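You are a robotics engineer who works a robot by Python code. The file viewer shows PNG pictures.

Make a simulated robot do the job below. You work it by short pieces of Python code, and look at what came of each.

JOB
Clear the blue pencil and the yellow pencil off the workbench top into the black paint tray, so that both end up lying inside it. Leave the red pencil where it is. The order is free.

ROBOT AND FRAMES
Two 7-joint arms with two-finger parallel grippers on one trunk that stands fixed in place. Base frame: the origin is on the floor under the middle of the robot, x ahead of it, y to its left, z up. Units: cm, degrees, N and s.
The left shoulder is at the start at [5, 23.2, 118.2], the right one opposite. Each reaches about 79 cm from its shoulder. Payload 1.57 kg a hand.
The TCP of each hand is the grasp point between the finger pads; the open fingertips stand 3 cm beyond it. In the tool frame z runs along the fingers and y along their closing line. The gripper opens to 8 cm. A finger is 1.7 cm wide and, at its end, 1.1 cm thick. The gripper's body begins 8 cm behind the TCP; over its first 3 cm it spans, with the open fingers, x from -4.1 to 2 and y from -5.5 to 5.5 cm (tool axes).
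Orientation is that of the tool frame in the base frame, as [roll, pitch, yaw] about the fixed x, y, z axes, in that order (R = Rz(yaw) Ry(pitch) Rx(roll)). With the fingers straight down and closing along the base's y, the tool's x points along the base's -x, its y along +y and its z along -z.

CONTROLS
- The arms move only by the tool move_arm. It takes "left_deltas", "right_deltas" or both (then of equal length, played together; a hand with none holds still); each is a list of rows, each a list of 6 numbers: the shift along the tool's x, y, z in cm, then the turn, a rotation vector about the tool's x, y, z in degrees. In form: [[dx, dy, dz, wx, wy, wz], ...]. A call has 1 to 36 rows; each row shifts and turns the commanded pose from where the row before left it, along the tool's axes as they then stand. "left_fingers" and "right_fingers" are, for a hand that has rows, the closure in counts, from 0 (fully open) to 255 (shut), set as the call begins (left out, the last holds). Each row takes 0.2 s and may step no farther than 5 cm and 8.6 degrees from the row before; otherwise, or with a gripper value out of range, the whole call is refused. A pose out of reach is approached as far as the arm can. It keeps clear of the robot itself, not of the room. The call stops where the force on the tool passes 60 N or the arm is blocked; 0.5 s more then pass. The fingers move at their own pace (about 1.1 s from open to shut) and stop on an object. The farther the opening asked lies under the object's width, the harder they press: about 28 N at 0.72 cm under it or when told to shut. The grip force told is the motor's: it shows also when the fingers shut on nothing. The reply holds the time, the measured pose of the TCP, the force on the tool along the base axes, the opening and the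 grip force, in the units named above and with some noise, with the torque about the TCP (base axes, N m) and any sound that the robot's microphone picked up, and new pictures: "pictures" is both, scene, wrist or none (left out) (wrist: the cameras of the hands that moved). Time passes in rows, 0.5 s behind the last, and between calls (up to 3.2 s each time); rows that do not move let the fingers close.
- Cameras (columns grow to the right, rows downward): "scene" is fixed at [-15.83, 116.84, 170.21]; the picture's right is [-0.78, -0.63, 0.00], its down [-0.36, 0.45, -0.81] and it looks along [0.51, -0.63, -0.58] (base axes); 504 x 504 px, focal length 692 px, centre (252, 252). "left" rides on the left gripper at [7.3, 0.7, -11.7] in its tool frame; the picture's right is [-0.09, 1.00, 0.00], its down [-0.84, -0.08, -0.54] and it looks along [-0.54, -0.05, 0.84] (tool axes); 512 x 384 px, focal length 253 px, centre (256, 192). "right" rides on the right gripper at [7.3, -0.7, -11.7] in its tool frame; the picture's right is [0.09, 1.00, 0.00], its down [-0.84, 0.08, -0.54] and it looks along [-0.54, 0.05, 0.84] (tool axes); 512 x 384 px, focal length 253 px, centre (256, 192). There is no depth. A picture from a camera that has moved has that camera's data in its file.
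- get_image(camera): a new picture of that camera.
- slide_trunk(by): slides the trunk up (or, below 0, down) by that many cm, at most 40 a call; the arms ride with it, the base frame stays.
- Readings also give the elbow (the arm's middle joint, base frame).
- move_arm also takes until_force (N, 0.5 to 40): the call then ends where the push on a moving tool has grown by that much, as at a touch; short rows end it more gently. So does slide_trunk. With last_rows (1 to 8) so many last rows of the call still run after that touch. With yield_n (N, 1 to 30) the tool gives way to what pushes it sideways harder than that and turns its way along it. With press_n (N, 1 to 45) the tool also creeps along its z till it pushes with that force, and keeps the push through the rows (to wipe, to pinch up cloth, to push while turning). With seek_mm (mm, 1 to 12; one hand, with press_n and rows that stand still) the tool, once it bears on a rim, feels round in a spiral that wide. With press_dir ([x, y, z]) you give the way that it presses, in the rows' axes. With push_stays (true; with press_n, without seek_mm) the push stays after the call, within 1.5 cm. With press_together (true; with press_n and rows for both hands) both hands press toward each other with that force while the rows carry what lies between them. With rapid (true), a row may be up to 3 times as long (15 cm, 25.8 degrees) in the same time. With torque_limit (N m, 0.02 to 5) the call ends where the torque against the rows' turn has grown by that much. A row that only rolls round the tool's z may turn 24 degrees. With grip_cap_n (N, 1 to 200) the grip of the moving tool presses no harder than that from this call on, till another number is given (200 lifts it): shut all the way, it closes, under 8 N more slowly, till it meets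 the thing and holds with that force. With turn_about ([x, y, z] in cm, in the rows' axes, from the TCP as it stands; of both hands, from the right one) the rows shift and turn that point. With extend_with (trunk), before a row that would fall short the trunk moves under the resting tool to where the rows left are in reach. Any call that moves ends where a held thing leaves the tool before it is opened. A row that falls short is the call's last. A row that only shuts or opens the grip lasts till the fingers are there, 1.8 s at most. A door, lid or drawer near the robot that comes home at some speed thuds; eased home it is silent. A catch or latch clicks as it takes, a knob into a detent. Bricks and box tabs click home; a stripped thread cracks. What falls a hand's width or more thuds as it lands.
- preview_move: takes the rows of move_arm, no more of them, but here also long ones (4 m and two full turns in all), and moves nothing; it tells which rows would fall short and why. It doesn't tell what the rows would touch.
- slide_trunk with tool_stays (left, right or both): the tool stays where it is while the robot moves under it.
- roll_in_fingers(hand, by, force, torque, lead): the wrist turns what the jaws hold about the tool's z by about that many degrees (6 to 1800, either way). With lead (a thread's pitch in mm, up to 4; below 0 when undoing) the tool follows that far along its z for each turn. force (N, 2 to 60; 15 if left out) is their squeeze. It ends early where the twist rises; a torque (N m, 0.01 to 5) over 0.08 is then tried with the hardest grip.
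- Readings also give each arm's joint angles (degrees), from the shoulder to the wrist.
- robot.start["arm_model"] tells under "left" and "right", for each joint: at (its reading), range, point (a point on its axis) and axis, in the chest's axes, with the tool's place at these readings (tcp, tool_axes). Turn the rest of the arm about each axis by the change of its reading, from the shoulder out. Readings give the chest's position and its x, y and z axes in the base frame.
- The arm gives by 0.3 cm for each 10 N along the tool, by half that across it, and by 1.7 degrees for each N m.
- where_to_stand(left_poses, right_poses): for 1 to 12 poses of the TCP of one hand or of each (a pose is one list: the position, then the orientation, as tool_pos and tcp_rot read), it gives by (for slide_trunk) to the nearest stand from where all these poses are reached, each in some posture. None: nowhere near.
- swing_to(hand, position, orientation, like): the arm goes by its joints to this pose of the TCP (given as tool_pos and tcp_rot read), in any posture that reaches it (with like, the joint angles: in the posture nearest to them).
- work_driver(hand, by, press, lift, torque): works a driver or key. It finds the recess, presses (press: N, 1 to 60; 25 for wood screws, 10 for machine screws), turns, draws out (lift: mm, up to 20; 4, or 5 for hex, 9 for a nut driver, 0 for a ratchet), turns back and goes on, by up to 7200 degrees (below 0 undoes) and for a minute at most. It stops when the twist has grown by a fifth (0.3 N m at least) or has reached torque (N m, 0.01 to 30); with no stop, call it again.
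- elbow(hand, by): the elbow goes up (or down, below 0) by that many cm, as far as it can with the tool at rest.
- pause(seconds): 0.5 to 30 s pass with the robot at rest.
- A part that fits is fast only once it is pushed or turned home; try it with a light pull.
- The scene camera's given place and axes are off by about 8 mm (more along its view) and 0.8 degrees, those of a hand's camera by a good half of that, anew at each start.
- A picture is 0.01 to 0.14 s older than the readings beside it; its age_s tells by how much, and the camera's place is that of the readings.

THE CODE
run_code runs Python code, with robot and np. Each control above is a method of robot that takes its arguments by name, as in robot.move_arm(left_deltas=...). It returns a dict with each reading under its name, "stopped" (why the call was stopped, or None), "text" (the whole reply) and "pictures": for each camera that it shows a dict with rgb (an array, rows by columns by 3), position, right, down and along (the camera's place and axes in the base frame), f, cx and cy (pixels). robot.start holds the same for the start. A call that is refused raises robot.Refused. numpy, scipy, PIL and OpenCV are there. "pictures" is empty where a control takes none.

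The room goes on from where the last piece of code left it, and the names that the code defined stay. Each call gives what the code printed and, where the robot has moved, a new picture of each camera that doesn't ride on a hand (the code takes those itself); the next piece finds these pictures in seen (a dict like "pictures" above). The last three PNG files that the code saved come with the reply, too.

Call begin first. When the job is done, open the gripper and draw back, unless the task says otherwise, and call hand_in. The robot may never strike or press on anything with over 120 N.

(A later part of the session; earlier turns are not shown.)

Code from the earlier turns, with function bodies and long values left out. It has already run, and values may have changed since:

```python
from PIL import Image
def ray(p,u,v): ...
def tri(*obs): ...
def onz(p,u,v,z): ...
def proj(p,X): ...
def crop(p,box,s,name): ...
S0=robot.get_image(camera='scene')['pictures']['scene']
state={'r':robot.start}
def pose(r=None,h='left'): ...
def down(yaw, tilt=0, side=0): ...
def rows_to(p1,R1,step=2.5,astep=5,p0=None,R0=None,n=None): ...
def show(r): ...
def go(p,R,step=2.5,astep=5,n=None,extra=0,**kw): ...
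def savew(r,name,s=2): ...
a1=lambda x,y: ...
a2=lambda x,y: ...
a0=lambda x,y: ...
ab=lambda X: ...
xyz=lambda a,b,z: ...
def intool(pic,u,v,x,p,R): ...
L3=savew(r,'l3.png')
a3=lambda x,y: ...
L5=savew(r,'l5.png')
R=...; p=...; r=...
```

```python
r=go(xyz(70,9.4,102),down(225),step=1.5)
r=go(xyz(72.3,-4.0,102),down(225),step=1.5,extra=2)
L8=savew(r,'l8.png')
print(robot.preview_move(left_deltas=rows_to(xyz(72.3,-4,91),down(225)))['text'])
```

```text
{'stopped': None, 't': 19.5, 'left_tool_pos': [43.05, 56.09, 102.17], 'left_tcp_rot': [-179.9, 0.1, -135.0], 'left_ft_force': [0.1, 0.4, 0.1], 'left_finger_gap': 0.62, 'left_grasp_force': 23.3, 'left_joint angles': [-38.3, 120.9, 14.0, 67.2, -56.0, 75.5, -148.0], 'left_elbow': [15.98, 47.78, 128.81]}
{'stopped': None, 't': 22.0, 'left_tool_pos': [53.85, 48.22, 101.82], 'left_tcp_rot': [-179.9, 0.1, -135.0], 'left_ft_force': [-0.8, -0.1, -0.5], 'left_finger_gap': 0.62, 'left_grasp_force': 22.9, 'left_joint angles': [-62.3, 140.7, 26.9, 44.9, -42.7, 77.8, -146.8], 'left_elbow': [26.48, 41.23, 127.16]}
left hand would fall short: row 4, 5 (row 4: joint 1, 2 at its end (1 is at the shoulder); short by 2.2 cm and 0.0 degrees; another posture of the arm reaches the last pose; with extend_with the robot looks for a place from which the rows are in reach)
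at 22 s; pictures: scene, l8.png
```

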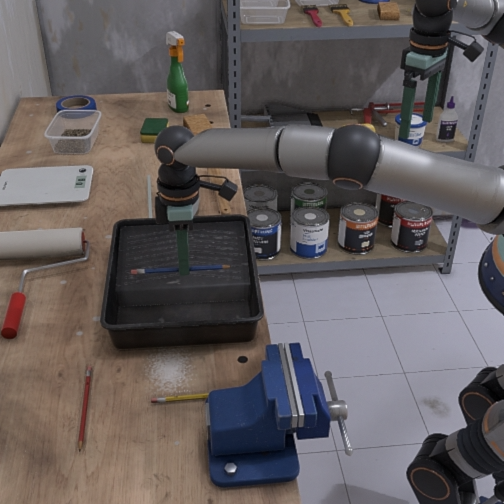

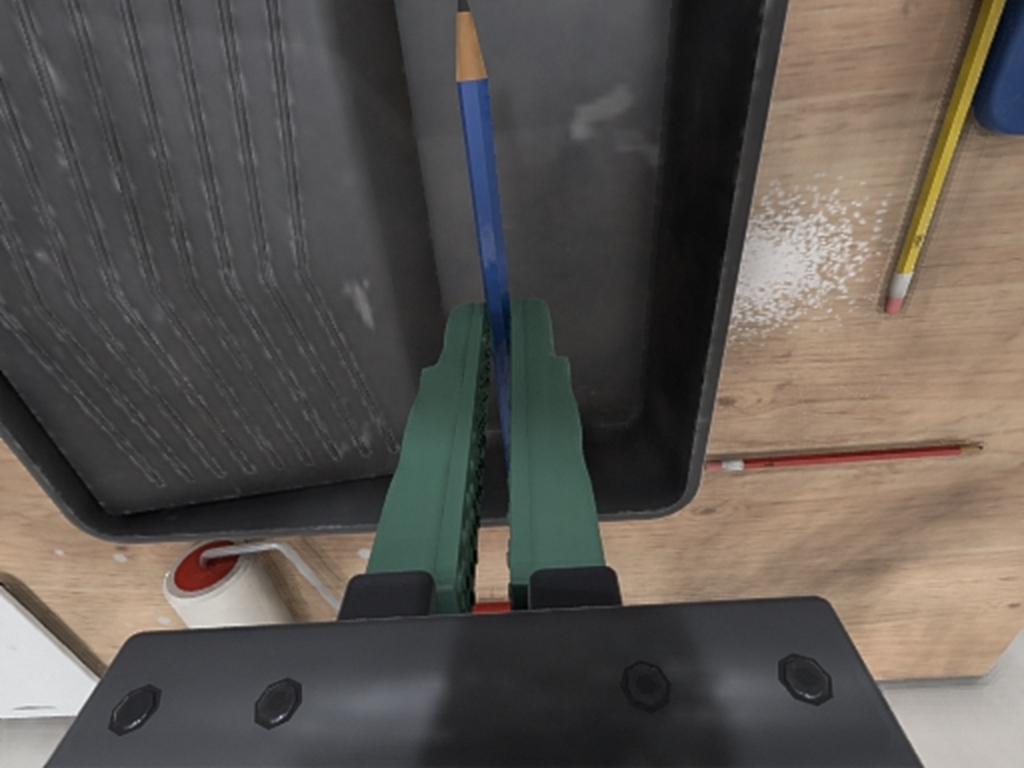

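```python
r=robot.slide_trunk(by=-11,tool_stays='left');state['r']=r;show(r);print(r['right_tool_pos'],r['chest position'])
print(robot.preview_move(left_deltas=rows_to(xyz(72.3,-4.3,90.8),down(225)))['text'])
print([ab(onz(L8,u/2,v/2,88.3)) for u,v in [(400,20),(440,300),(667,20),(640,420)]])
```

```text
{'stopped': None, 't': 24.3, 'left_tool_pos': [53.94, 48.28, 101.84], 'left_tcp_rot': [-179.9, 0.1, -135.0], 'left_ft_force': [-0.2, -0.1, -0.9], 'left_finger_gap': 0.62, 'left_grasp_force': 23.3, 'left_joint angles': [-58.3, 146.7, 27.8, 28.3, -40.9, 95.3, -152.4], 'left_elbow': [27.21, 38.47, 118.73]}
[34.39, 5.06, 108.12] [0.03, 0.05, 107.06]
every row is in reach
[array([63.26, -7.62, 88.3 ]), array([75.55, -8.09, 88.3 ]), array([64.27,  3.22, 88.3 ]), array([84.72,  3.02, 88.3 ])]
at 24 s; pictures: scene
```

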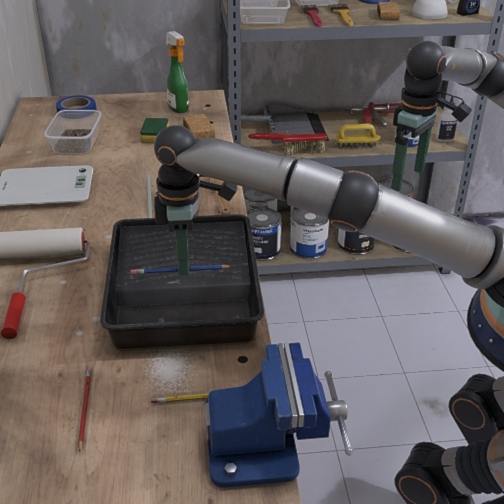

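```python
r=go(xyz(72.3,-4.2,93.2),down(225),step=1.0,until_force=4,extra=1)
L9=savew(r,'l9.png')
if r['stopped'] is None:
    r=go(xyz(72.3,-4.2,90.7),down(225),step=0.15,until_force=2.5)
    L10=savew(r,'l10.png')
```

```text
{'stopped': None, 't': 28.2, 'left_tool_pos': [53.92, 48.18, 93.06], 'left_tcp_rot': [-179.9, 0.1, -135.0], 'left_ft_force': [0.0, 0.0, 0.2], 'left_finger_gap': 0.62, 'left_grasp_force': 23.8, 'left_joint angles': [-60.6, 141.9, 26.4, 42.7, -41.8, 81.0, -147.6], 'left_elbow': [26.69, 40.76, 117.04]}
{'stopped': "stopped in row 15 (left hand): the force on the tool changed by as much as was asked; the commanded pose now lies on the row's line, as far along as the tool got", 't': 31.6, 'left_tool_pos': [54.2, 48.07, 91.37], 'left_tcp_rot': [-179.9, -0.5, -135.0], 'left_ft_force': [0.9, -0.1, 0.0], 'left_finger_gap': 0.62, 'left_grasp_force': 23.2, 'left_joint angles': [-63.0, 142.0, 26.8, 42.1, -41.2, 79.7, -147.9], 'left_elbow': [27.02, 40.65, 116.24]}
at 32 s; pictures: scene, l9.png, l10.png
```

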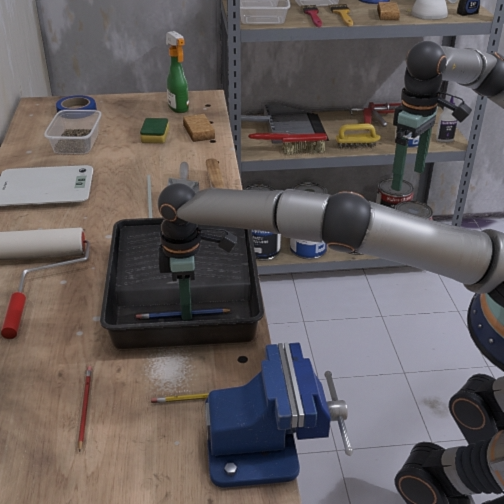

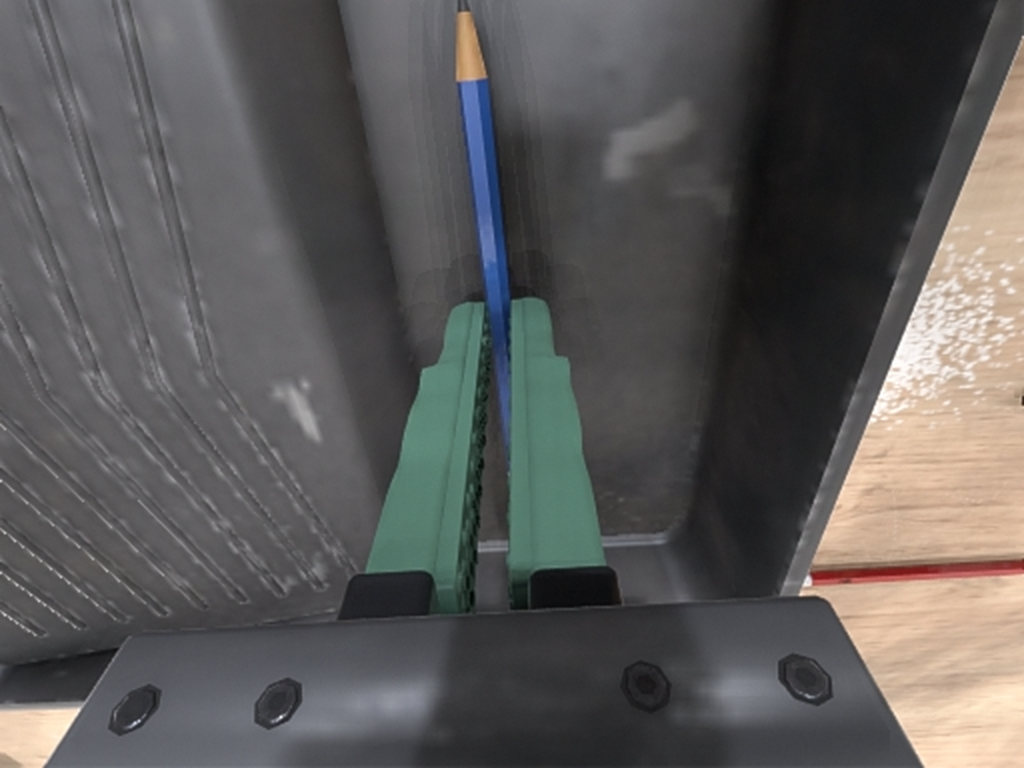

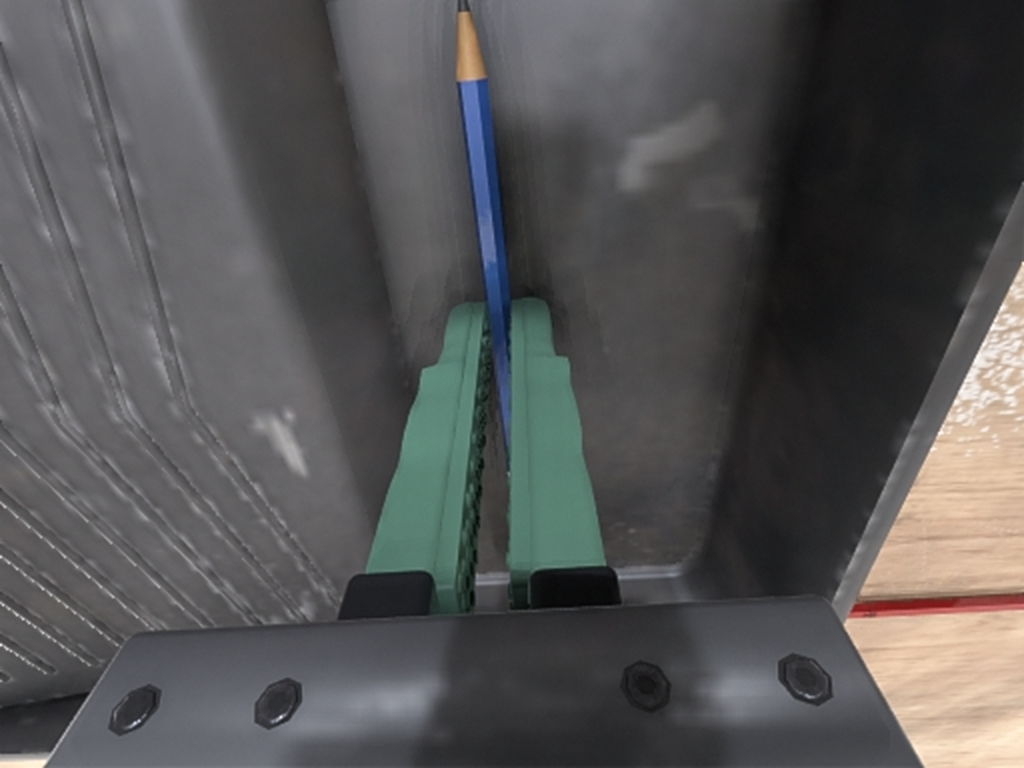

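```python
r=robot.move_arm(left_deltas=[[0,0,-0.05,0,0,0]]+[[0]*6]*4,left_fingers=190,pictures='both');state['r']=r;show(r)
r=go(xyz(72.0,-4.2,101.5),down(225),step=1.2,extra=1)
L11=savew(r,'l11.png')
for tgt in [xyz(72.3,16.3,101.5)]:
    print(robot.preview_move(left_deltas=rows_to(tgt,down(225))+[[0,0,2.2,0,0,0]]*5)['text'])
```

```text
{'stopped': None, 't': 33.0, 'left_tool_pos': [54.2, 48.08, 91.37], 'left_tcp_rot': [-179.9, -0.5, -135.0], 'left_ft_force': [0.8, 0.3, 0.5], 'left_finger_gap': 2.05, 'left_grasp_force': 0.1, 'left_joint angles': [-63.0, 142.0, 26.8, 42.1, -41.2, 79.7, -147.9], 'left_elbow': [27.02, 40.65, 116.24]}
{'stopped': None, 't': 35.2, 'left_tool_pos': [53.75, 47.87, 101.63], 'left_tcp_rot': [179.7, 0.2, -134.9], 'left_ft_force': [0.7, -0.7, -0.2], 'left_finger_gap': 2.05, 'left_grasp_force': 0.1, 'left_joint angles': [-57.3, 146.7, 26.8, 30.8, -40.6, 94.1, -151.2], 'left_elbow': [26.89, 38.64, 118.87]}
every row is in reach
at 35 s; pictures: scene, l11.png
```

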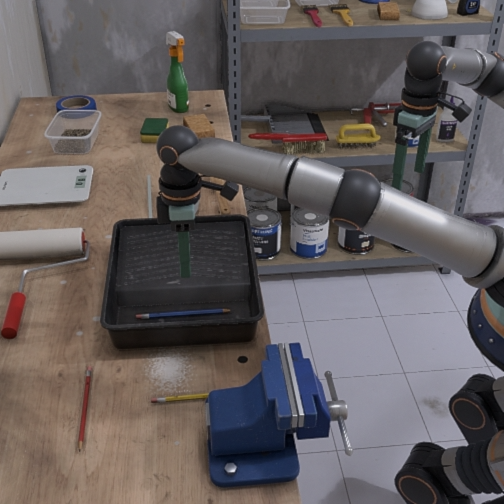

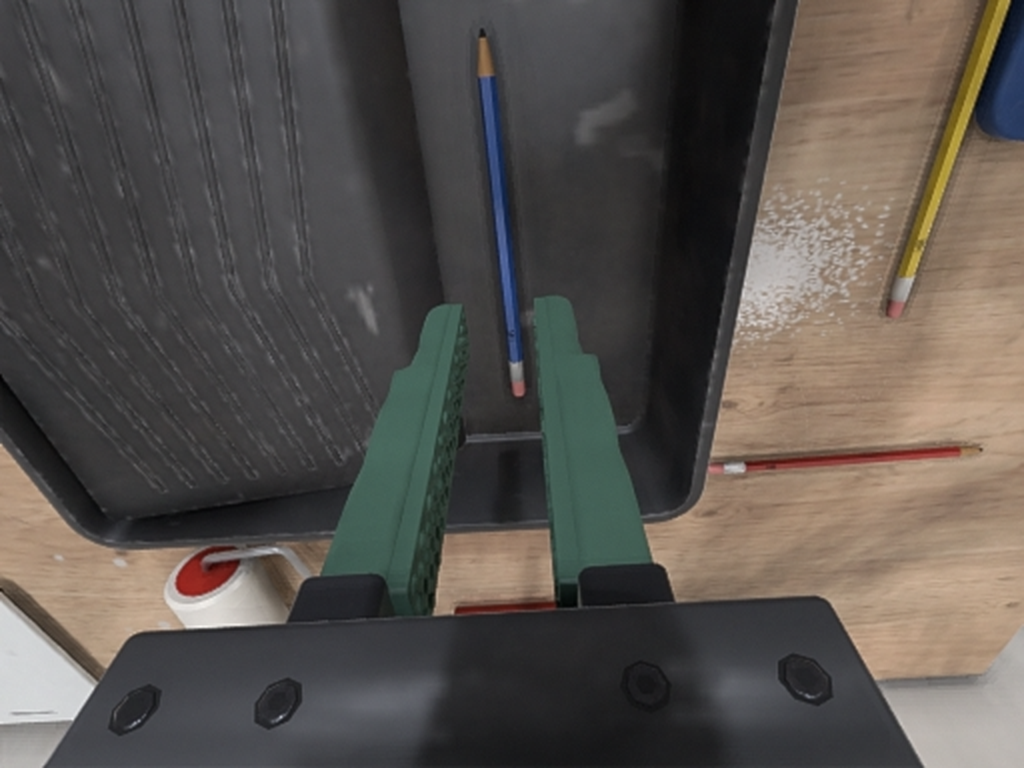

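```python
print('body corner',ab(tri(a1(770,325),a2(820,783),a3(858,267))[0]))
print('jaw rear',ab(onz(*a2(800,470),100.8)))
print('plate end',[ab(onz(L5,u/2,v/2,89.7)) for u,v in [(750,280),(785,335),(915,328)]])
print('yellow',[ab(onz(L5,u/2,v/2,88.7)) for u,v in [(749,50),(718,320),(696,484)]], 'blue was',[ab(onz(L5,u/2,v/2,88.7)) for u,v in [(465,82),(493,320),(515,493)]])
r=go(xyz(72,16.25,102),down(225),step=2,extra=1)
r=go(xyz(72,16.25,95),down(225),step=1,extra=2,until_force=4)
L12=savew(r,'l12.png')
```

```text
body corner [68.87 21.04 95.01]
jaw rear [ 60.08  17.71 100.8 ]
plate end [array([67.75, 16.08, 89.7 ]), array([69.55, 17.35, 89.7 ]), array([69.66, 21.03, 89.7 ])]
yellow [array([62.45, 15.61, 88.7 ]), array([69.4 , 15.76, 88.7 ]), array([76.24, 15.8 , 88.7 ])] blue was [array([62.48,  8.92, 88.7 ]), array([68.78,  8.9 , 88.7 ]), array([76.09,  8.93, 88.7 ])]
{'stopped': None, 't': 37.9, 'left_tool_pos': [39.41, 62.47, 101.93], 'left_tcp_rot': [-179.7, 0.2, -134.8], 'left_ft_force': [-0.2, -0.2, 0.6], 'left_finger_gap': 2.05, 'left_grasp_force': 0.1, 'left_joint angles': [-31.2, 122.9, 13.3, 47.7, -54.8, 93.4, -163.2], 'left_elbow': [15.25, 47.74, 119.87]}
{'stopped': None, 't': 41.3, 'left_tool_pos': [39.57, 62.52, 95.1], 'left_tcp_rot': [179.7, 0.1, -135.4], 'left_ft_force': [-0.8, 0.5, 0.3], 'left_finger_gap': 2.05, 'left_grasp_force': 0.0, 'left_joint angles': [-33.0, 118.1, 11.3, 56.1, -57.2, 84.1, -160.0], 'left_elbow': [14.33, 49.12, 117.76]}
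at 41 s; pictures: scene, l12.png
```

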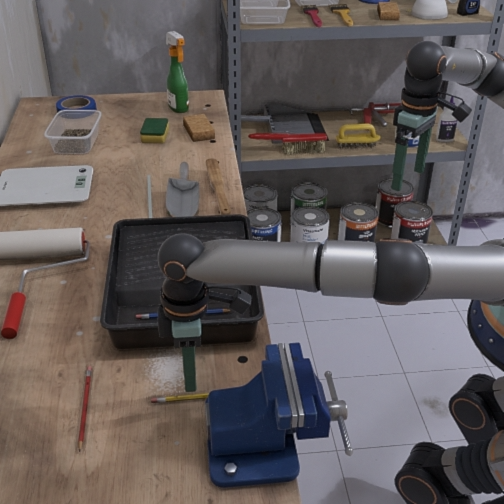

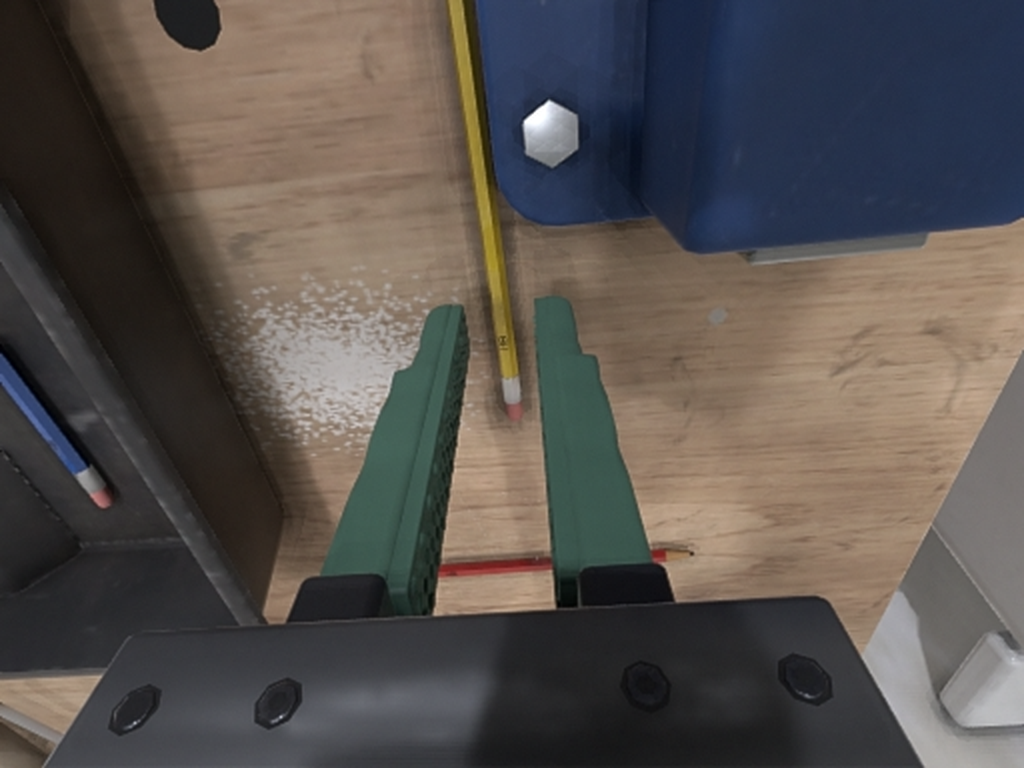

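```python
r=go(xyz(71.9,16.08,92.2),down(225.7),step=0.5,extra=1,until_force=3)
if r['stopped'] is None:
    r=go(xyz(71.9,16.08,90.6),down(225.7),step=0.15,until_force=2.5)
L13=savew(r,'l13.png'); print(ab(pose()[0]))
```

```text
{'stopped': None, 't': 42.9, 'left_tool_pos': [39.36, 62.26, 92.1], 'left_tcp_rot': [-179.8, -0.4, -134.6], 'left_ft_force': [-0.5, 0.0, 0.2], 'left_finger_gap': 2.05, 'left_grasp_force': 0.1, 'left_joint angles': [-34.5, 116.3, 10.8, 58.7, -57.3, 80.7, -158.1], 'left_elbow': [14.32, 49.41, 116.68]}
{'stopped': "stopped in row 11 (left hand): the force on the tool changed by as much as was asked; the commanded pose now lies on the row's line, as far along as the tool got", 't': 45.6, 'left_tool_pos': [39.47, 61.98, 91.07], 'left_tcp_rot': [179.9, 0.0, -134.1], 'left_ft_force': [-0.7, -0.3, 0.6], 'left_finger_gap': 2.04, 'left_grasp_force': 0.0, 'left_joint angles': [-35.2, 115.8, 10.5, 60.1, -57.8, 78.6, -156.9], 'left_elbow': [14.35, 49.57, 116.69]}
[71.74 15.92 91.07]
at 46 s; pictures: scene, l13.png
```

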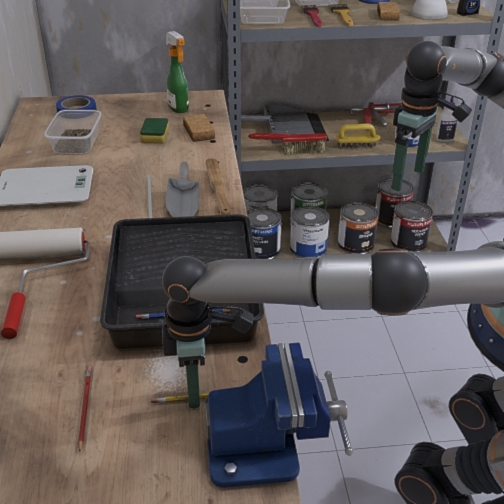

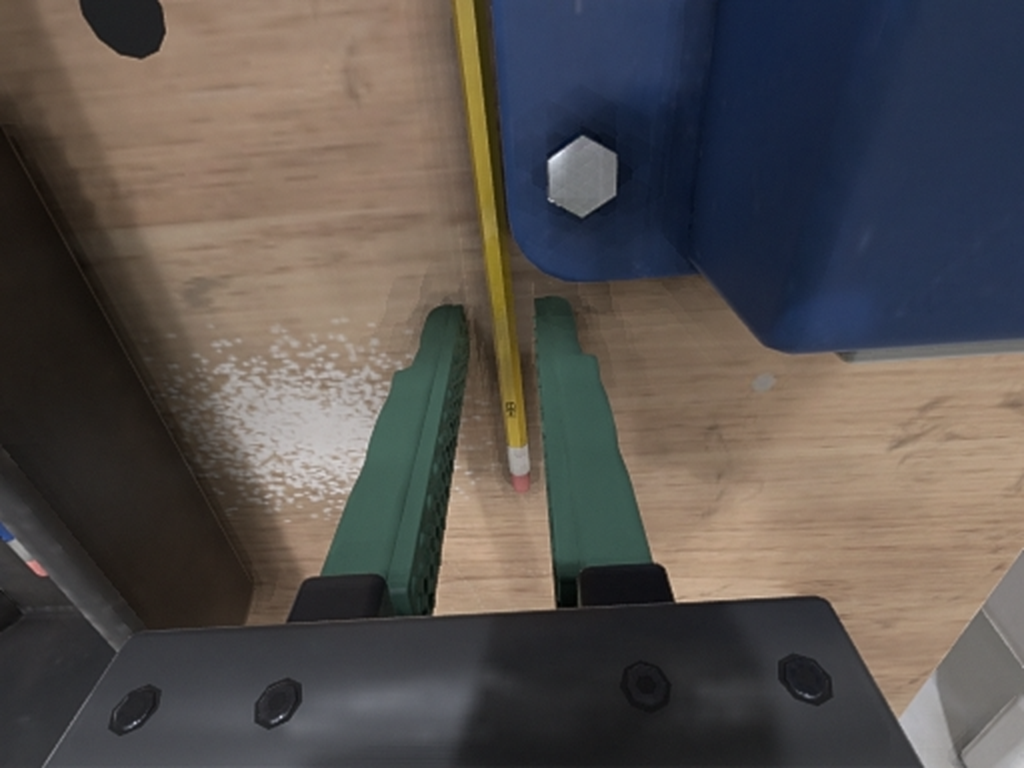

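```python
r=robot.move_arm(left_deltas=[[0,0,-0.03,0,0,0]]+[[0]*6]*7,left_fingers=255,grip_cap_n=14,pictures='both');state['r']=r;show(r)
L14=savew(r,'l14.png')
if 0.3<r['left_finger_gap']<1.0:
    r=go(xyz(71.8,15.2,94),down(225.7),step=0.5,extra=2)
    L15=savew(r,'l15.png')
```

```text
{'stopped': None, 't': 48.0, 'left_tool_pos': [39.48, 61.98, 91.07], 'left_tcp_rot': [179.9, 0.0, -134.1], 'left_ft_force': [-0.2, -0.8, 0.6], 'left_finger_gap': 0.66, 'left_grasp_force': 22.7, 'left_joint angles': [-35.2, 115.7, 10.6, 60.1, -57.8, 78.6, -156.9], 'left_elbow': [14.35, 49.57, 116.69]}
{'stopped': None, 't': 49.9, 'left_tool_pos': [39.93, 61.63, 93.96], 'left_tcp_rot': [179.9, 0.0, -134.1], 'left_ft_force': [-0.7, 0.8, 0.4], 'left_finger_gap': 0.66, 'left_grasp_force': 21.8, 'left_joint angles': [-33.7, 118.0, 11.3, 58.3, -56.7, 82.2, -157.0], 'left_elbow': [14.55, 49.2, 117.82]}
at 50 s; pictures: scene, l14.png, l15.png
```

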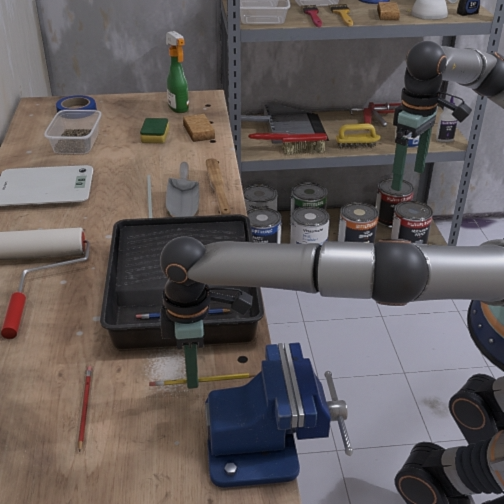

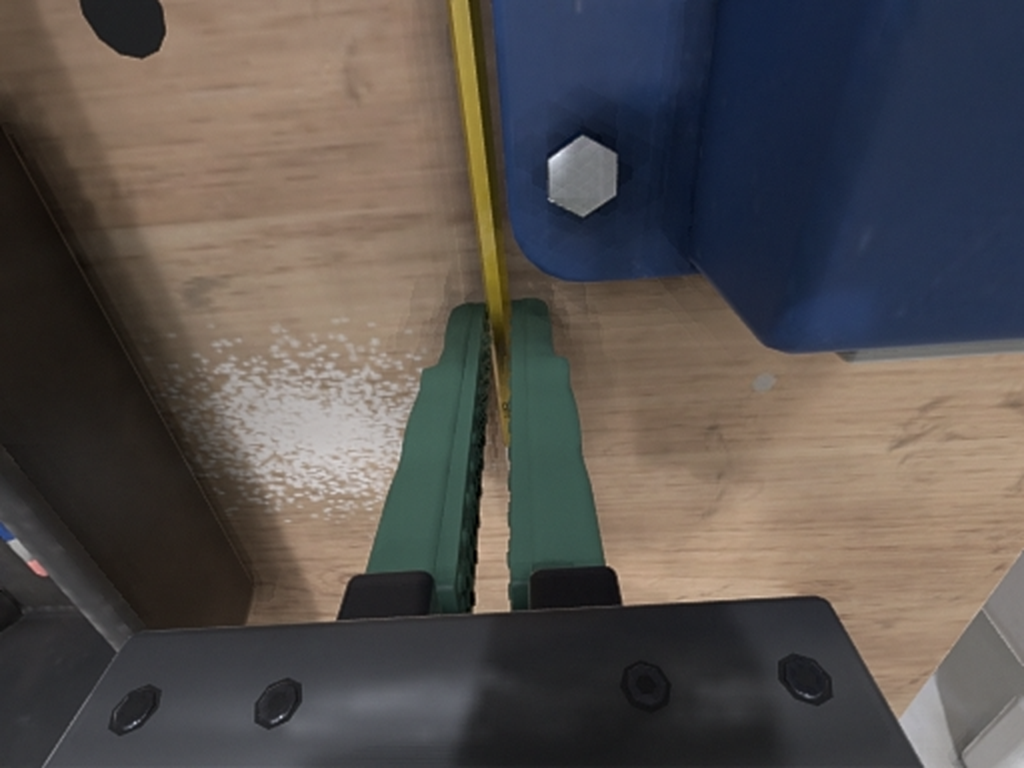

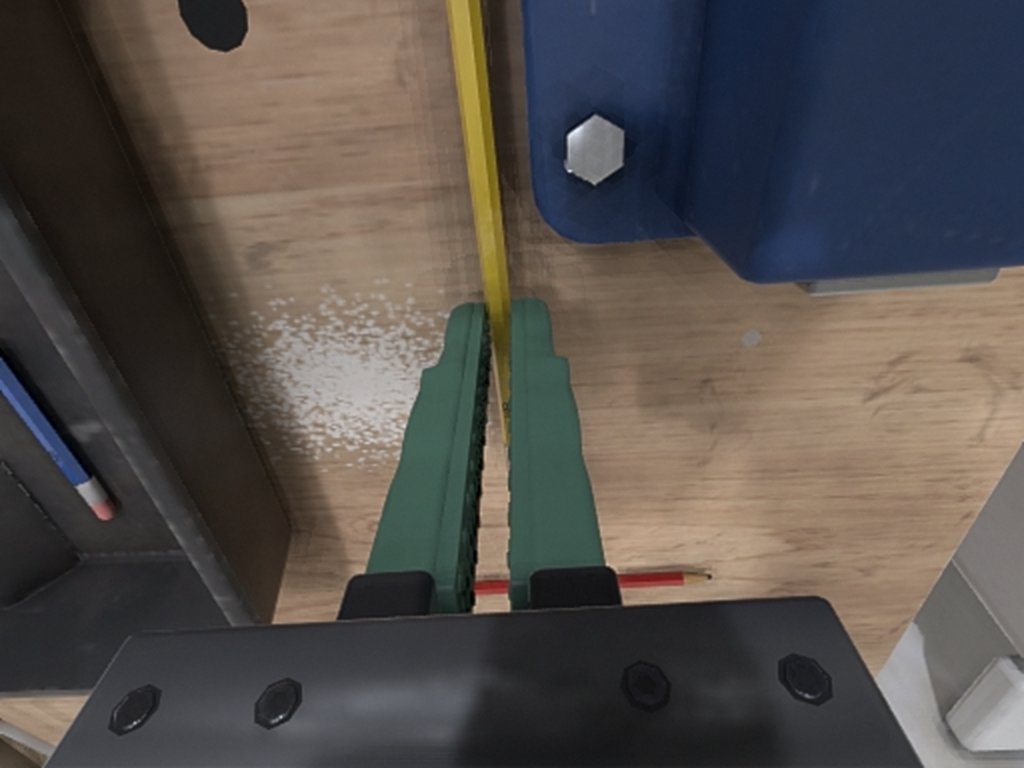

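```python
r=go(xyz(72,13,101.5),down(225),step=1.3)
rows=rows_to(xyz(73.8,-0.4,101.5),down(225),step=1.5)
t=robot.preview_move(left_deltas=rows+[[0,0,2.1,0,0,0]]*5)['text'];print(t)
if 'every row' in t:
    r=go(xyz(73.8,-0.4,101.5),down(225),step=1.5,extra=2)
L16=savew(r,'l16.png')
```

```text
{'stopped': None, 't': 51.8, 'left_tool_pos': [41.66, 60.06, 101.45], 'left_tcp_rot': [-179.9, 0.1, -135.2], 'left_ft_force': [-0.2, 0.6, 0.5], 'left_finger_gap': 0.66, 'left_grasp_force': 22.5, 'left_joint angles': [-34.0, 125.5, 14.8, 49.8, -52.7, 91.6, -159.6], 'left_elbow': [16.31, 47.05, 120.47]}
every row is in reach
{'stopped': None, 't': 54.3, 'left_tool_pos': [52.7, 51.84, 101.52], 'left_tcp_rot': [-180.0, -0.1, -134.7], 'left_ft_force': [0.0, 0.4, 0.0], 'left_finger_gap': 0.66, 'left_grasp_force': 22.4, 'left_joint angles': [-61.2, 145.1, 25.9, 21.1, -39.6, 97.4, -158.7], 'left_elbow': [27.55, 39.46, 117.44]}
at 54 s; pictures: scene, l16.png
```

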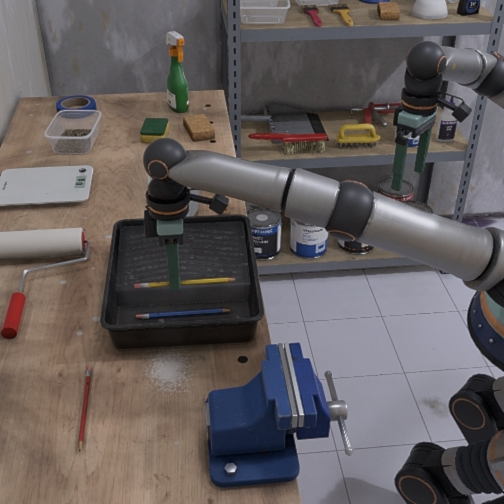

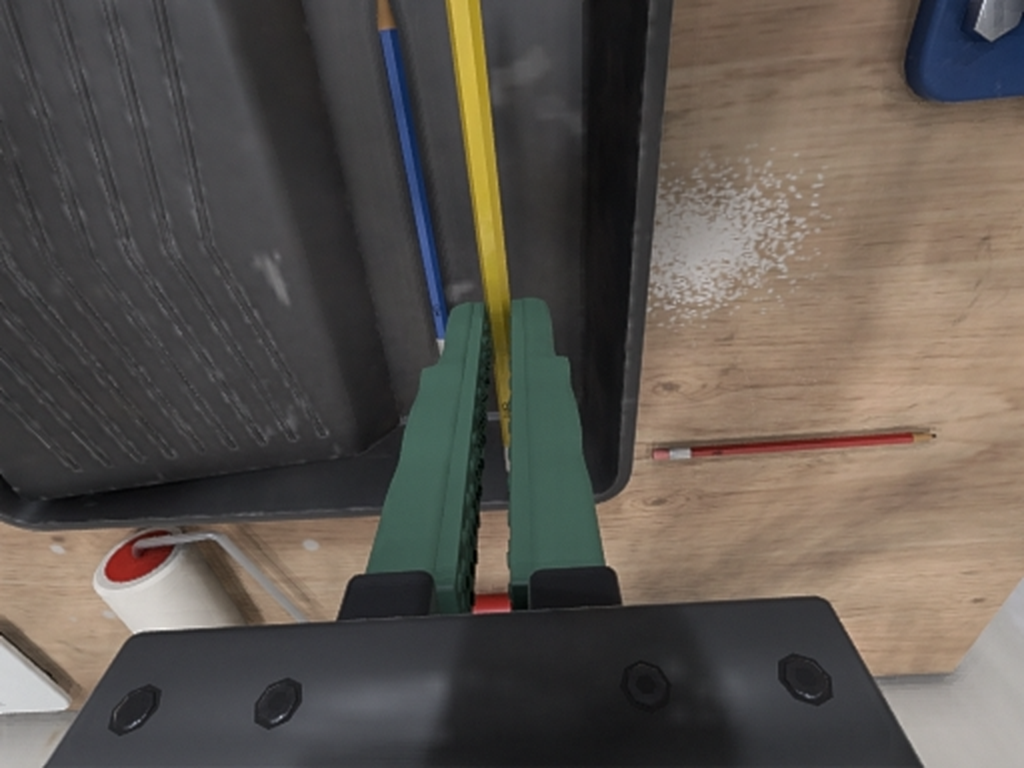

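```python
r=go(xyz(73.8,-0.4,92.8),down(225),step=1.0,until_force=4,extra=1)
if r['stopped'] is None:
    r=go(xyz(73.8,-0.4,90.8),down(225),step=0.15,until_force=2.5)
L17=savew(r,'l17.png')
```

```text
{'stopped': None, 't': 58.3, 'left_tool_pos': [52.55, 51.99, 92.78], 'left_tcp_rot': [-180.0, 0.0, -135.2], 'left_ft_force': [-0.4, 0.0, 0.6], 'left_finger_gap': 0.66, 'left_grasp_force': 22.2, 'left_joint angles': [-61.3, 139.0, 24.2, 39.4, -40.9, 81.7, -153.4], 'left_elbow': [25.49, 41.73, 116.21]}
{'stopped': "stopped in row 13 (left hand): the force on the tool changed by as much as was asked; the commanded pose now lies on the row's line, as far along as the tool got", 't': 61.3, 'left_tool_pos': [52.45, 52.05, 91.51], 'left_tcp_rot': [-180.0, 0.0, -135.2], 'left_ft_force': [-0.7, -0.6, 1.4], 'left_finger_gap': 0.66, 'left_grasp_force': 22.6, 'left_joint angles': [-61.8, 138.4, 24.0, 41.3, -41.1, 79.6, -152.8], 'left_elbow': [25.56, 42.02, 116.04]}
at 61 s; pictures: scene, l17.png
```

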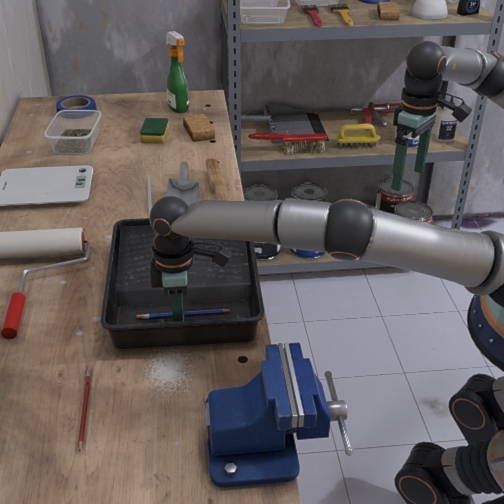

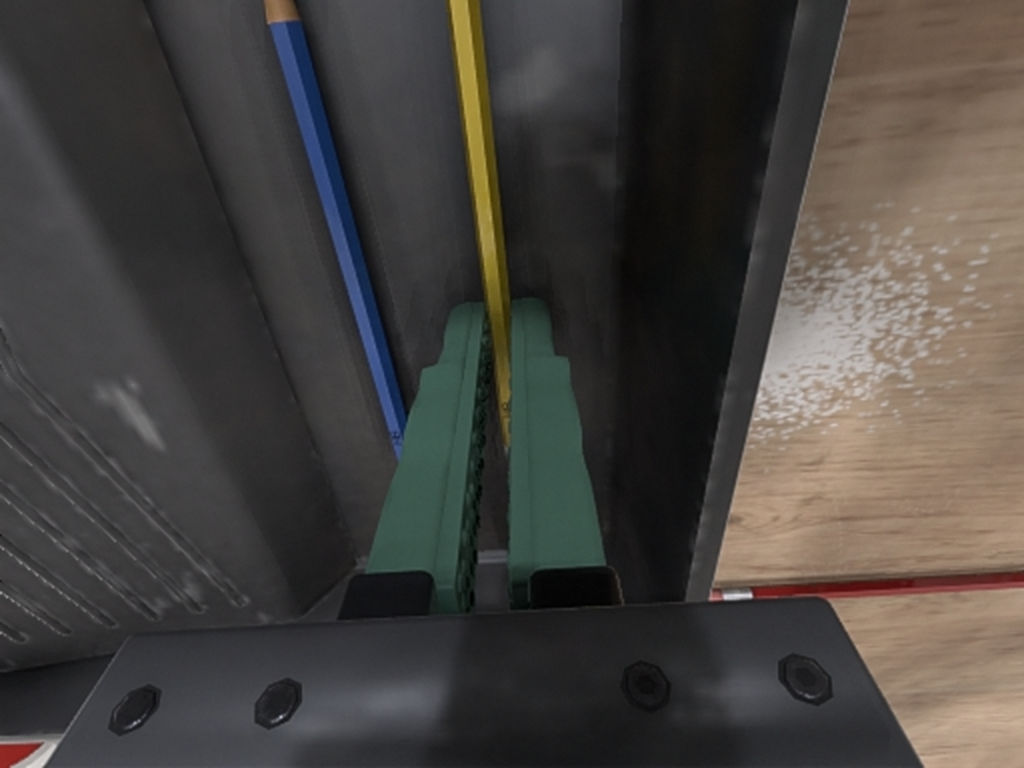

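```python
r=robot.move_arm(left_deltas=[[0,0,-0.05,0,0,0]]+[[0]*6]*4,left_fingers=190,pictures='both');state['r']=r;show(r)
r=go(xyz(73.3,-0.4,101),down(225),step=1.2,extra=1)
r=go(xyz(64,-1.5,109),down(225),step=2,extra=3,left_fingers=0)
L18=savew(r,'l18.png')
```

```text
{'stopped': None, 't': 62.7, 'left_tool_pos': [52.45, 52.05, 91.51], 'left_tcp_rot': [-180.0, 0.0, -135.2], 'left_ft_force': [0.3, -0.7, 0.3], 'left_finger_gap': 2.06, 'left_grasp_force': 0.1, 'left_joint angles': [-61.7, 138.4, 24.0, 41.3, -41.1, 79.6, -152.8], 'left_elbow': [25.56, 42.02, 116.04]}
{'stopped': None, 't': 64.8, 'left_tool_pos': [51.99, 51.48, 100.99], 'left_tcp_rot': [180.0, 0.2, -134.7], 'left_ft_force': [0.1, -0.1, 0.8], 'left_finger_gap': 2.06, 'left_grasp_force': 0.0, 'left_joint angles': [-55.8, 142.7, 24.0, 31.7, -40.4, 93.1, -155.0], 'left_elbow': [25.64, 40.46, 118.72]}
{'stopped': None, 't': 66.9, 'left_tool_pos': [46.2, 44.2, 109.03], 'left_tcp_rot': [-179.9, -0.1, -135.2], 'left_ft_force': [1.3, 0.4, -0.5], 'left_finger_gap': 7.98, 'left_grasp_force': 0.1, 'left_joint angles': [-30.4, 139.3, 24.0, 61.8, -46.3, 96.0, -137.3], 'left_elbow': [18.34, 41.47, 125.64]}
at 67 s; pictures: scene, l18.png
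```

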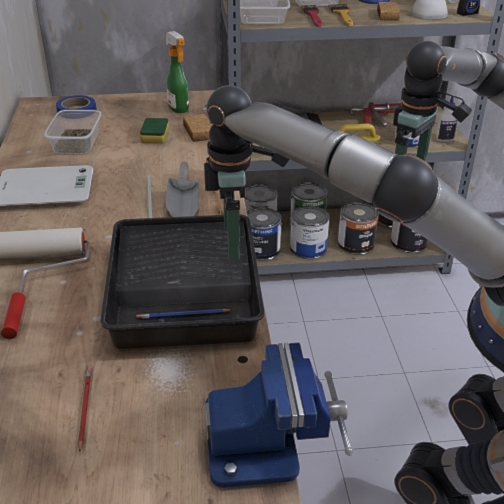

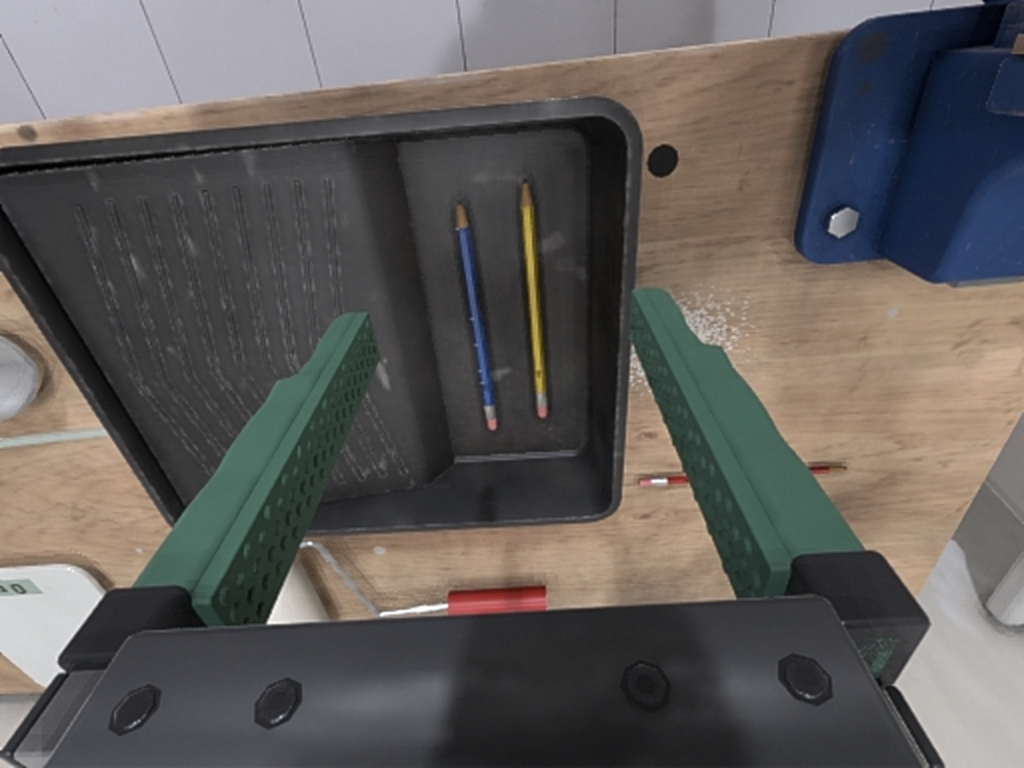

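```python
r=robot.slide_trunk(by=8);state['r']=r
rows=rows_to([35,40,117],down(215),step=2)
t=robot.preview_move(left_deltas=rows)['text'];print(t)
if 'every row' in t:
    r=go([35,40,117],down(215),step=2,extra=3)
    L19=savew(r,'l19.png')
    S1=r['pictures']['scene']
    Image.fromarray(np.hstack([S0['rgb'],S1['rgb']])).save('cmp.png')
```

```text
every row is in reach
{'stopped': None, 't': 70.5, 'left_tool_pos': [34.91, 39.93, 116.9], 'left_tcp_rot': [179.9, 0.1, -145.0], 'left_ft_force': [-0.5, -0.2, 0.1], 'left_finger_gap': 7.98, 'left_grasp_force': 0.0, 'left_joint angles': [-2.6, 126.3, 19.0, 97.1, -51.7, 98.3, -127.8], 'left_elbow': [7.62, 46.73, 132.45]}
at 71 s; pictures: scene, l19.png, cmp.png
```

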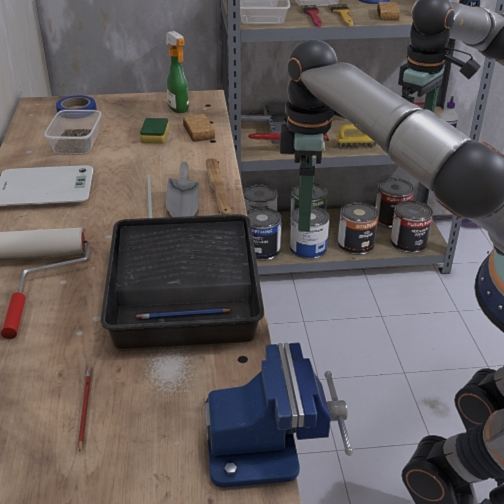

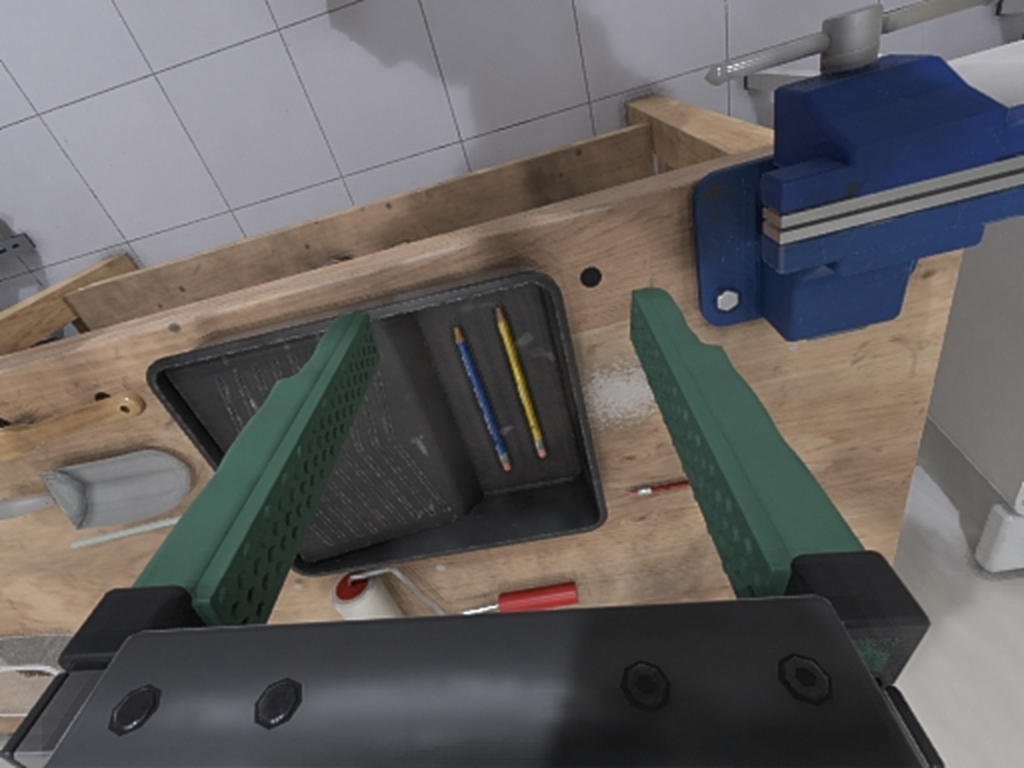

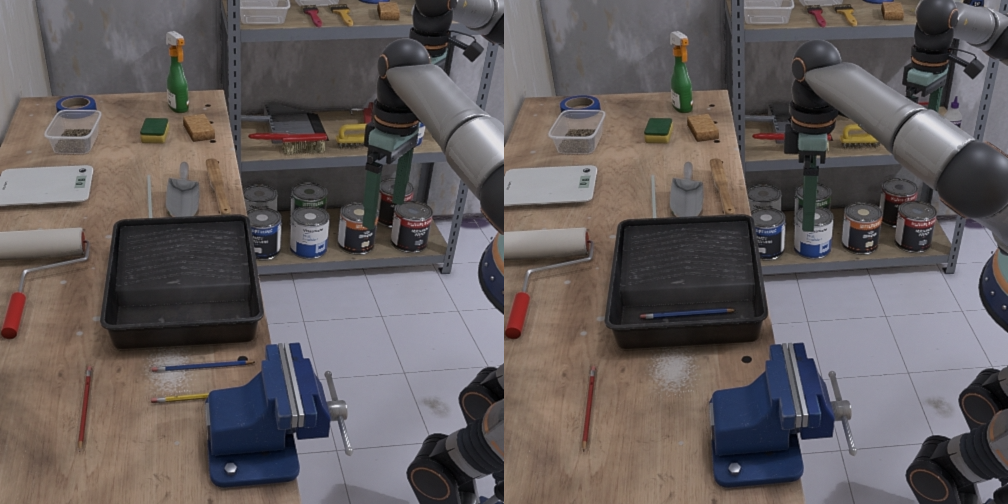

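Request:
hand_in()

```text
Handed in.
```

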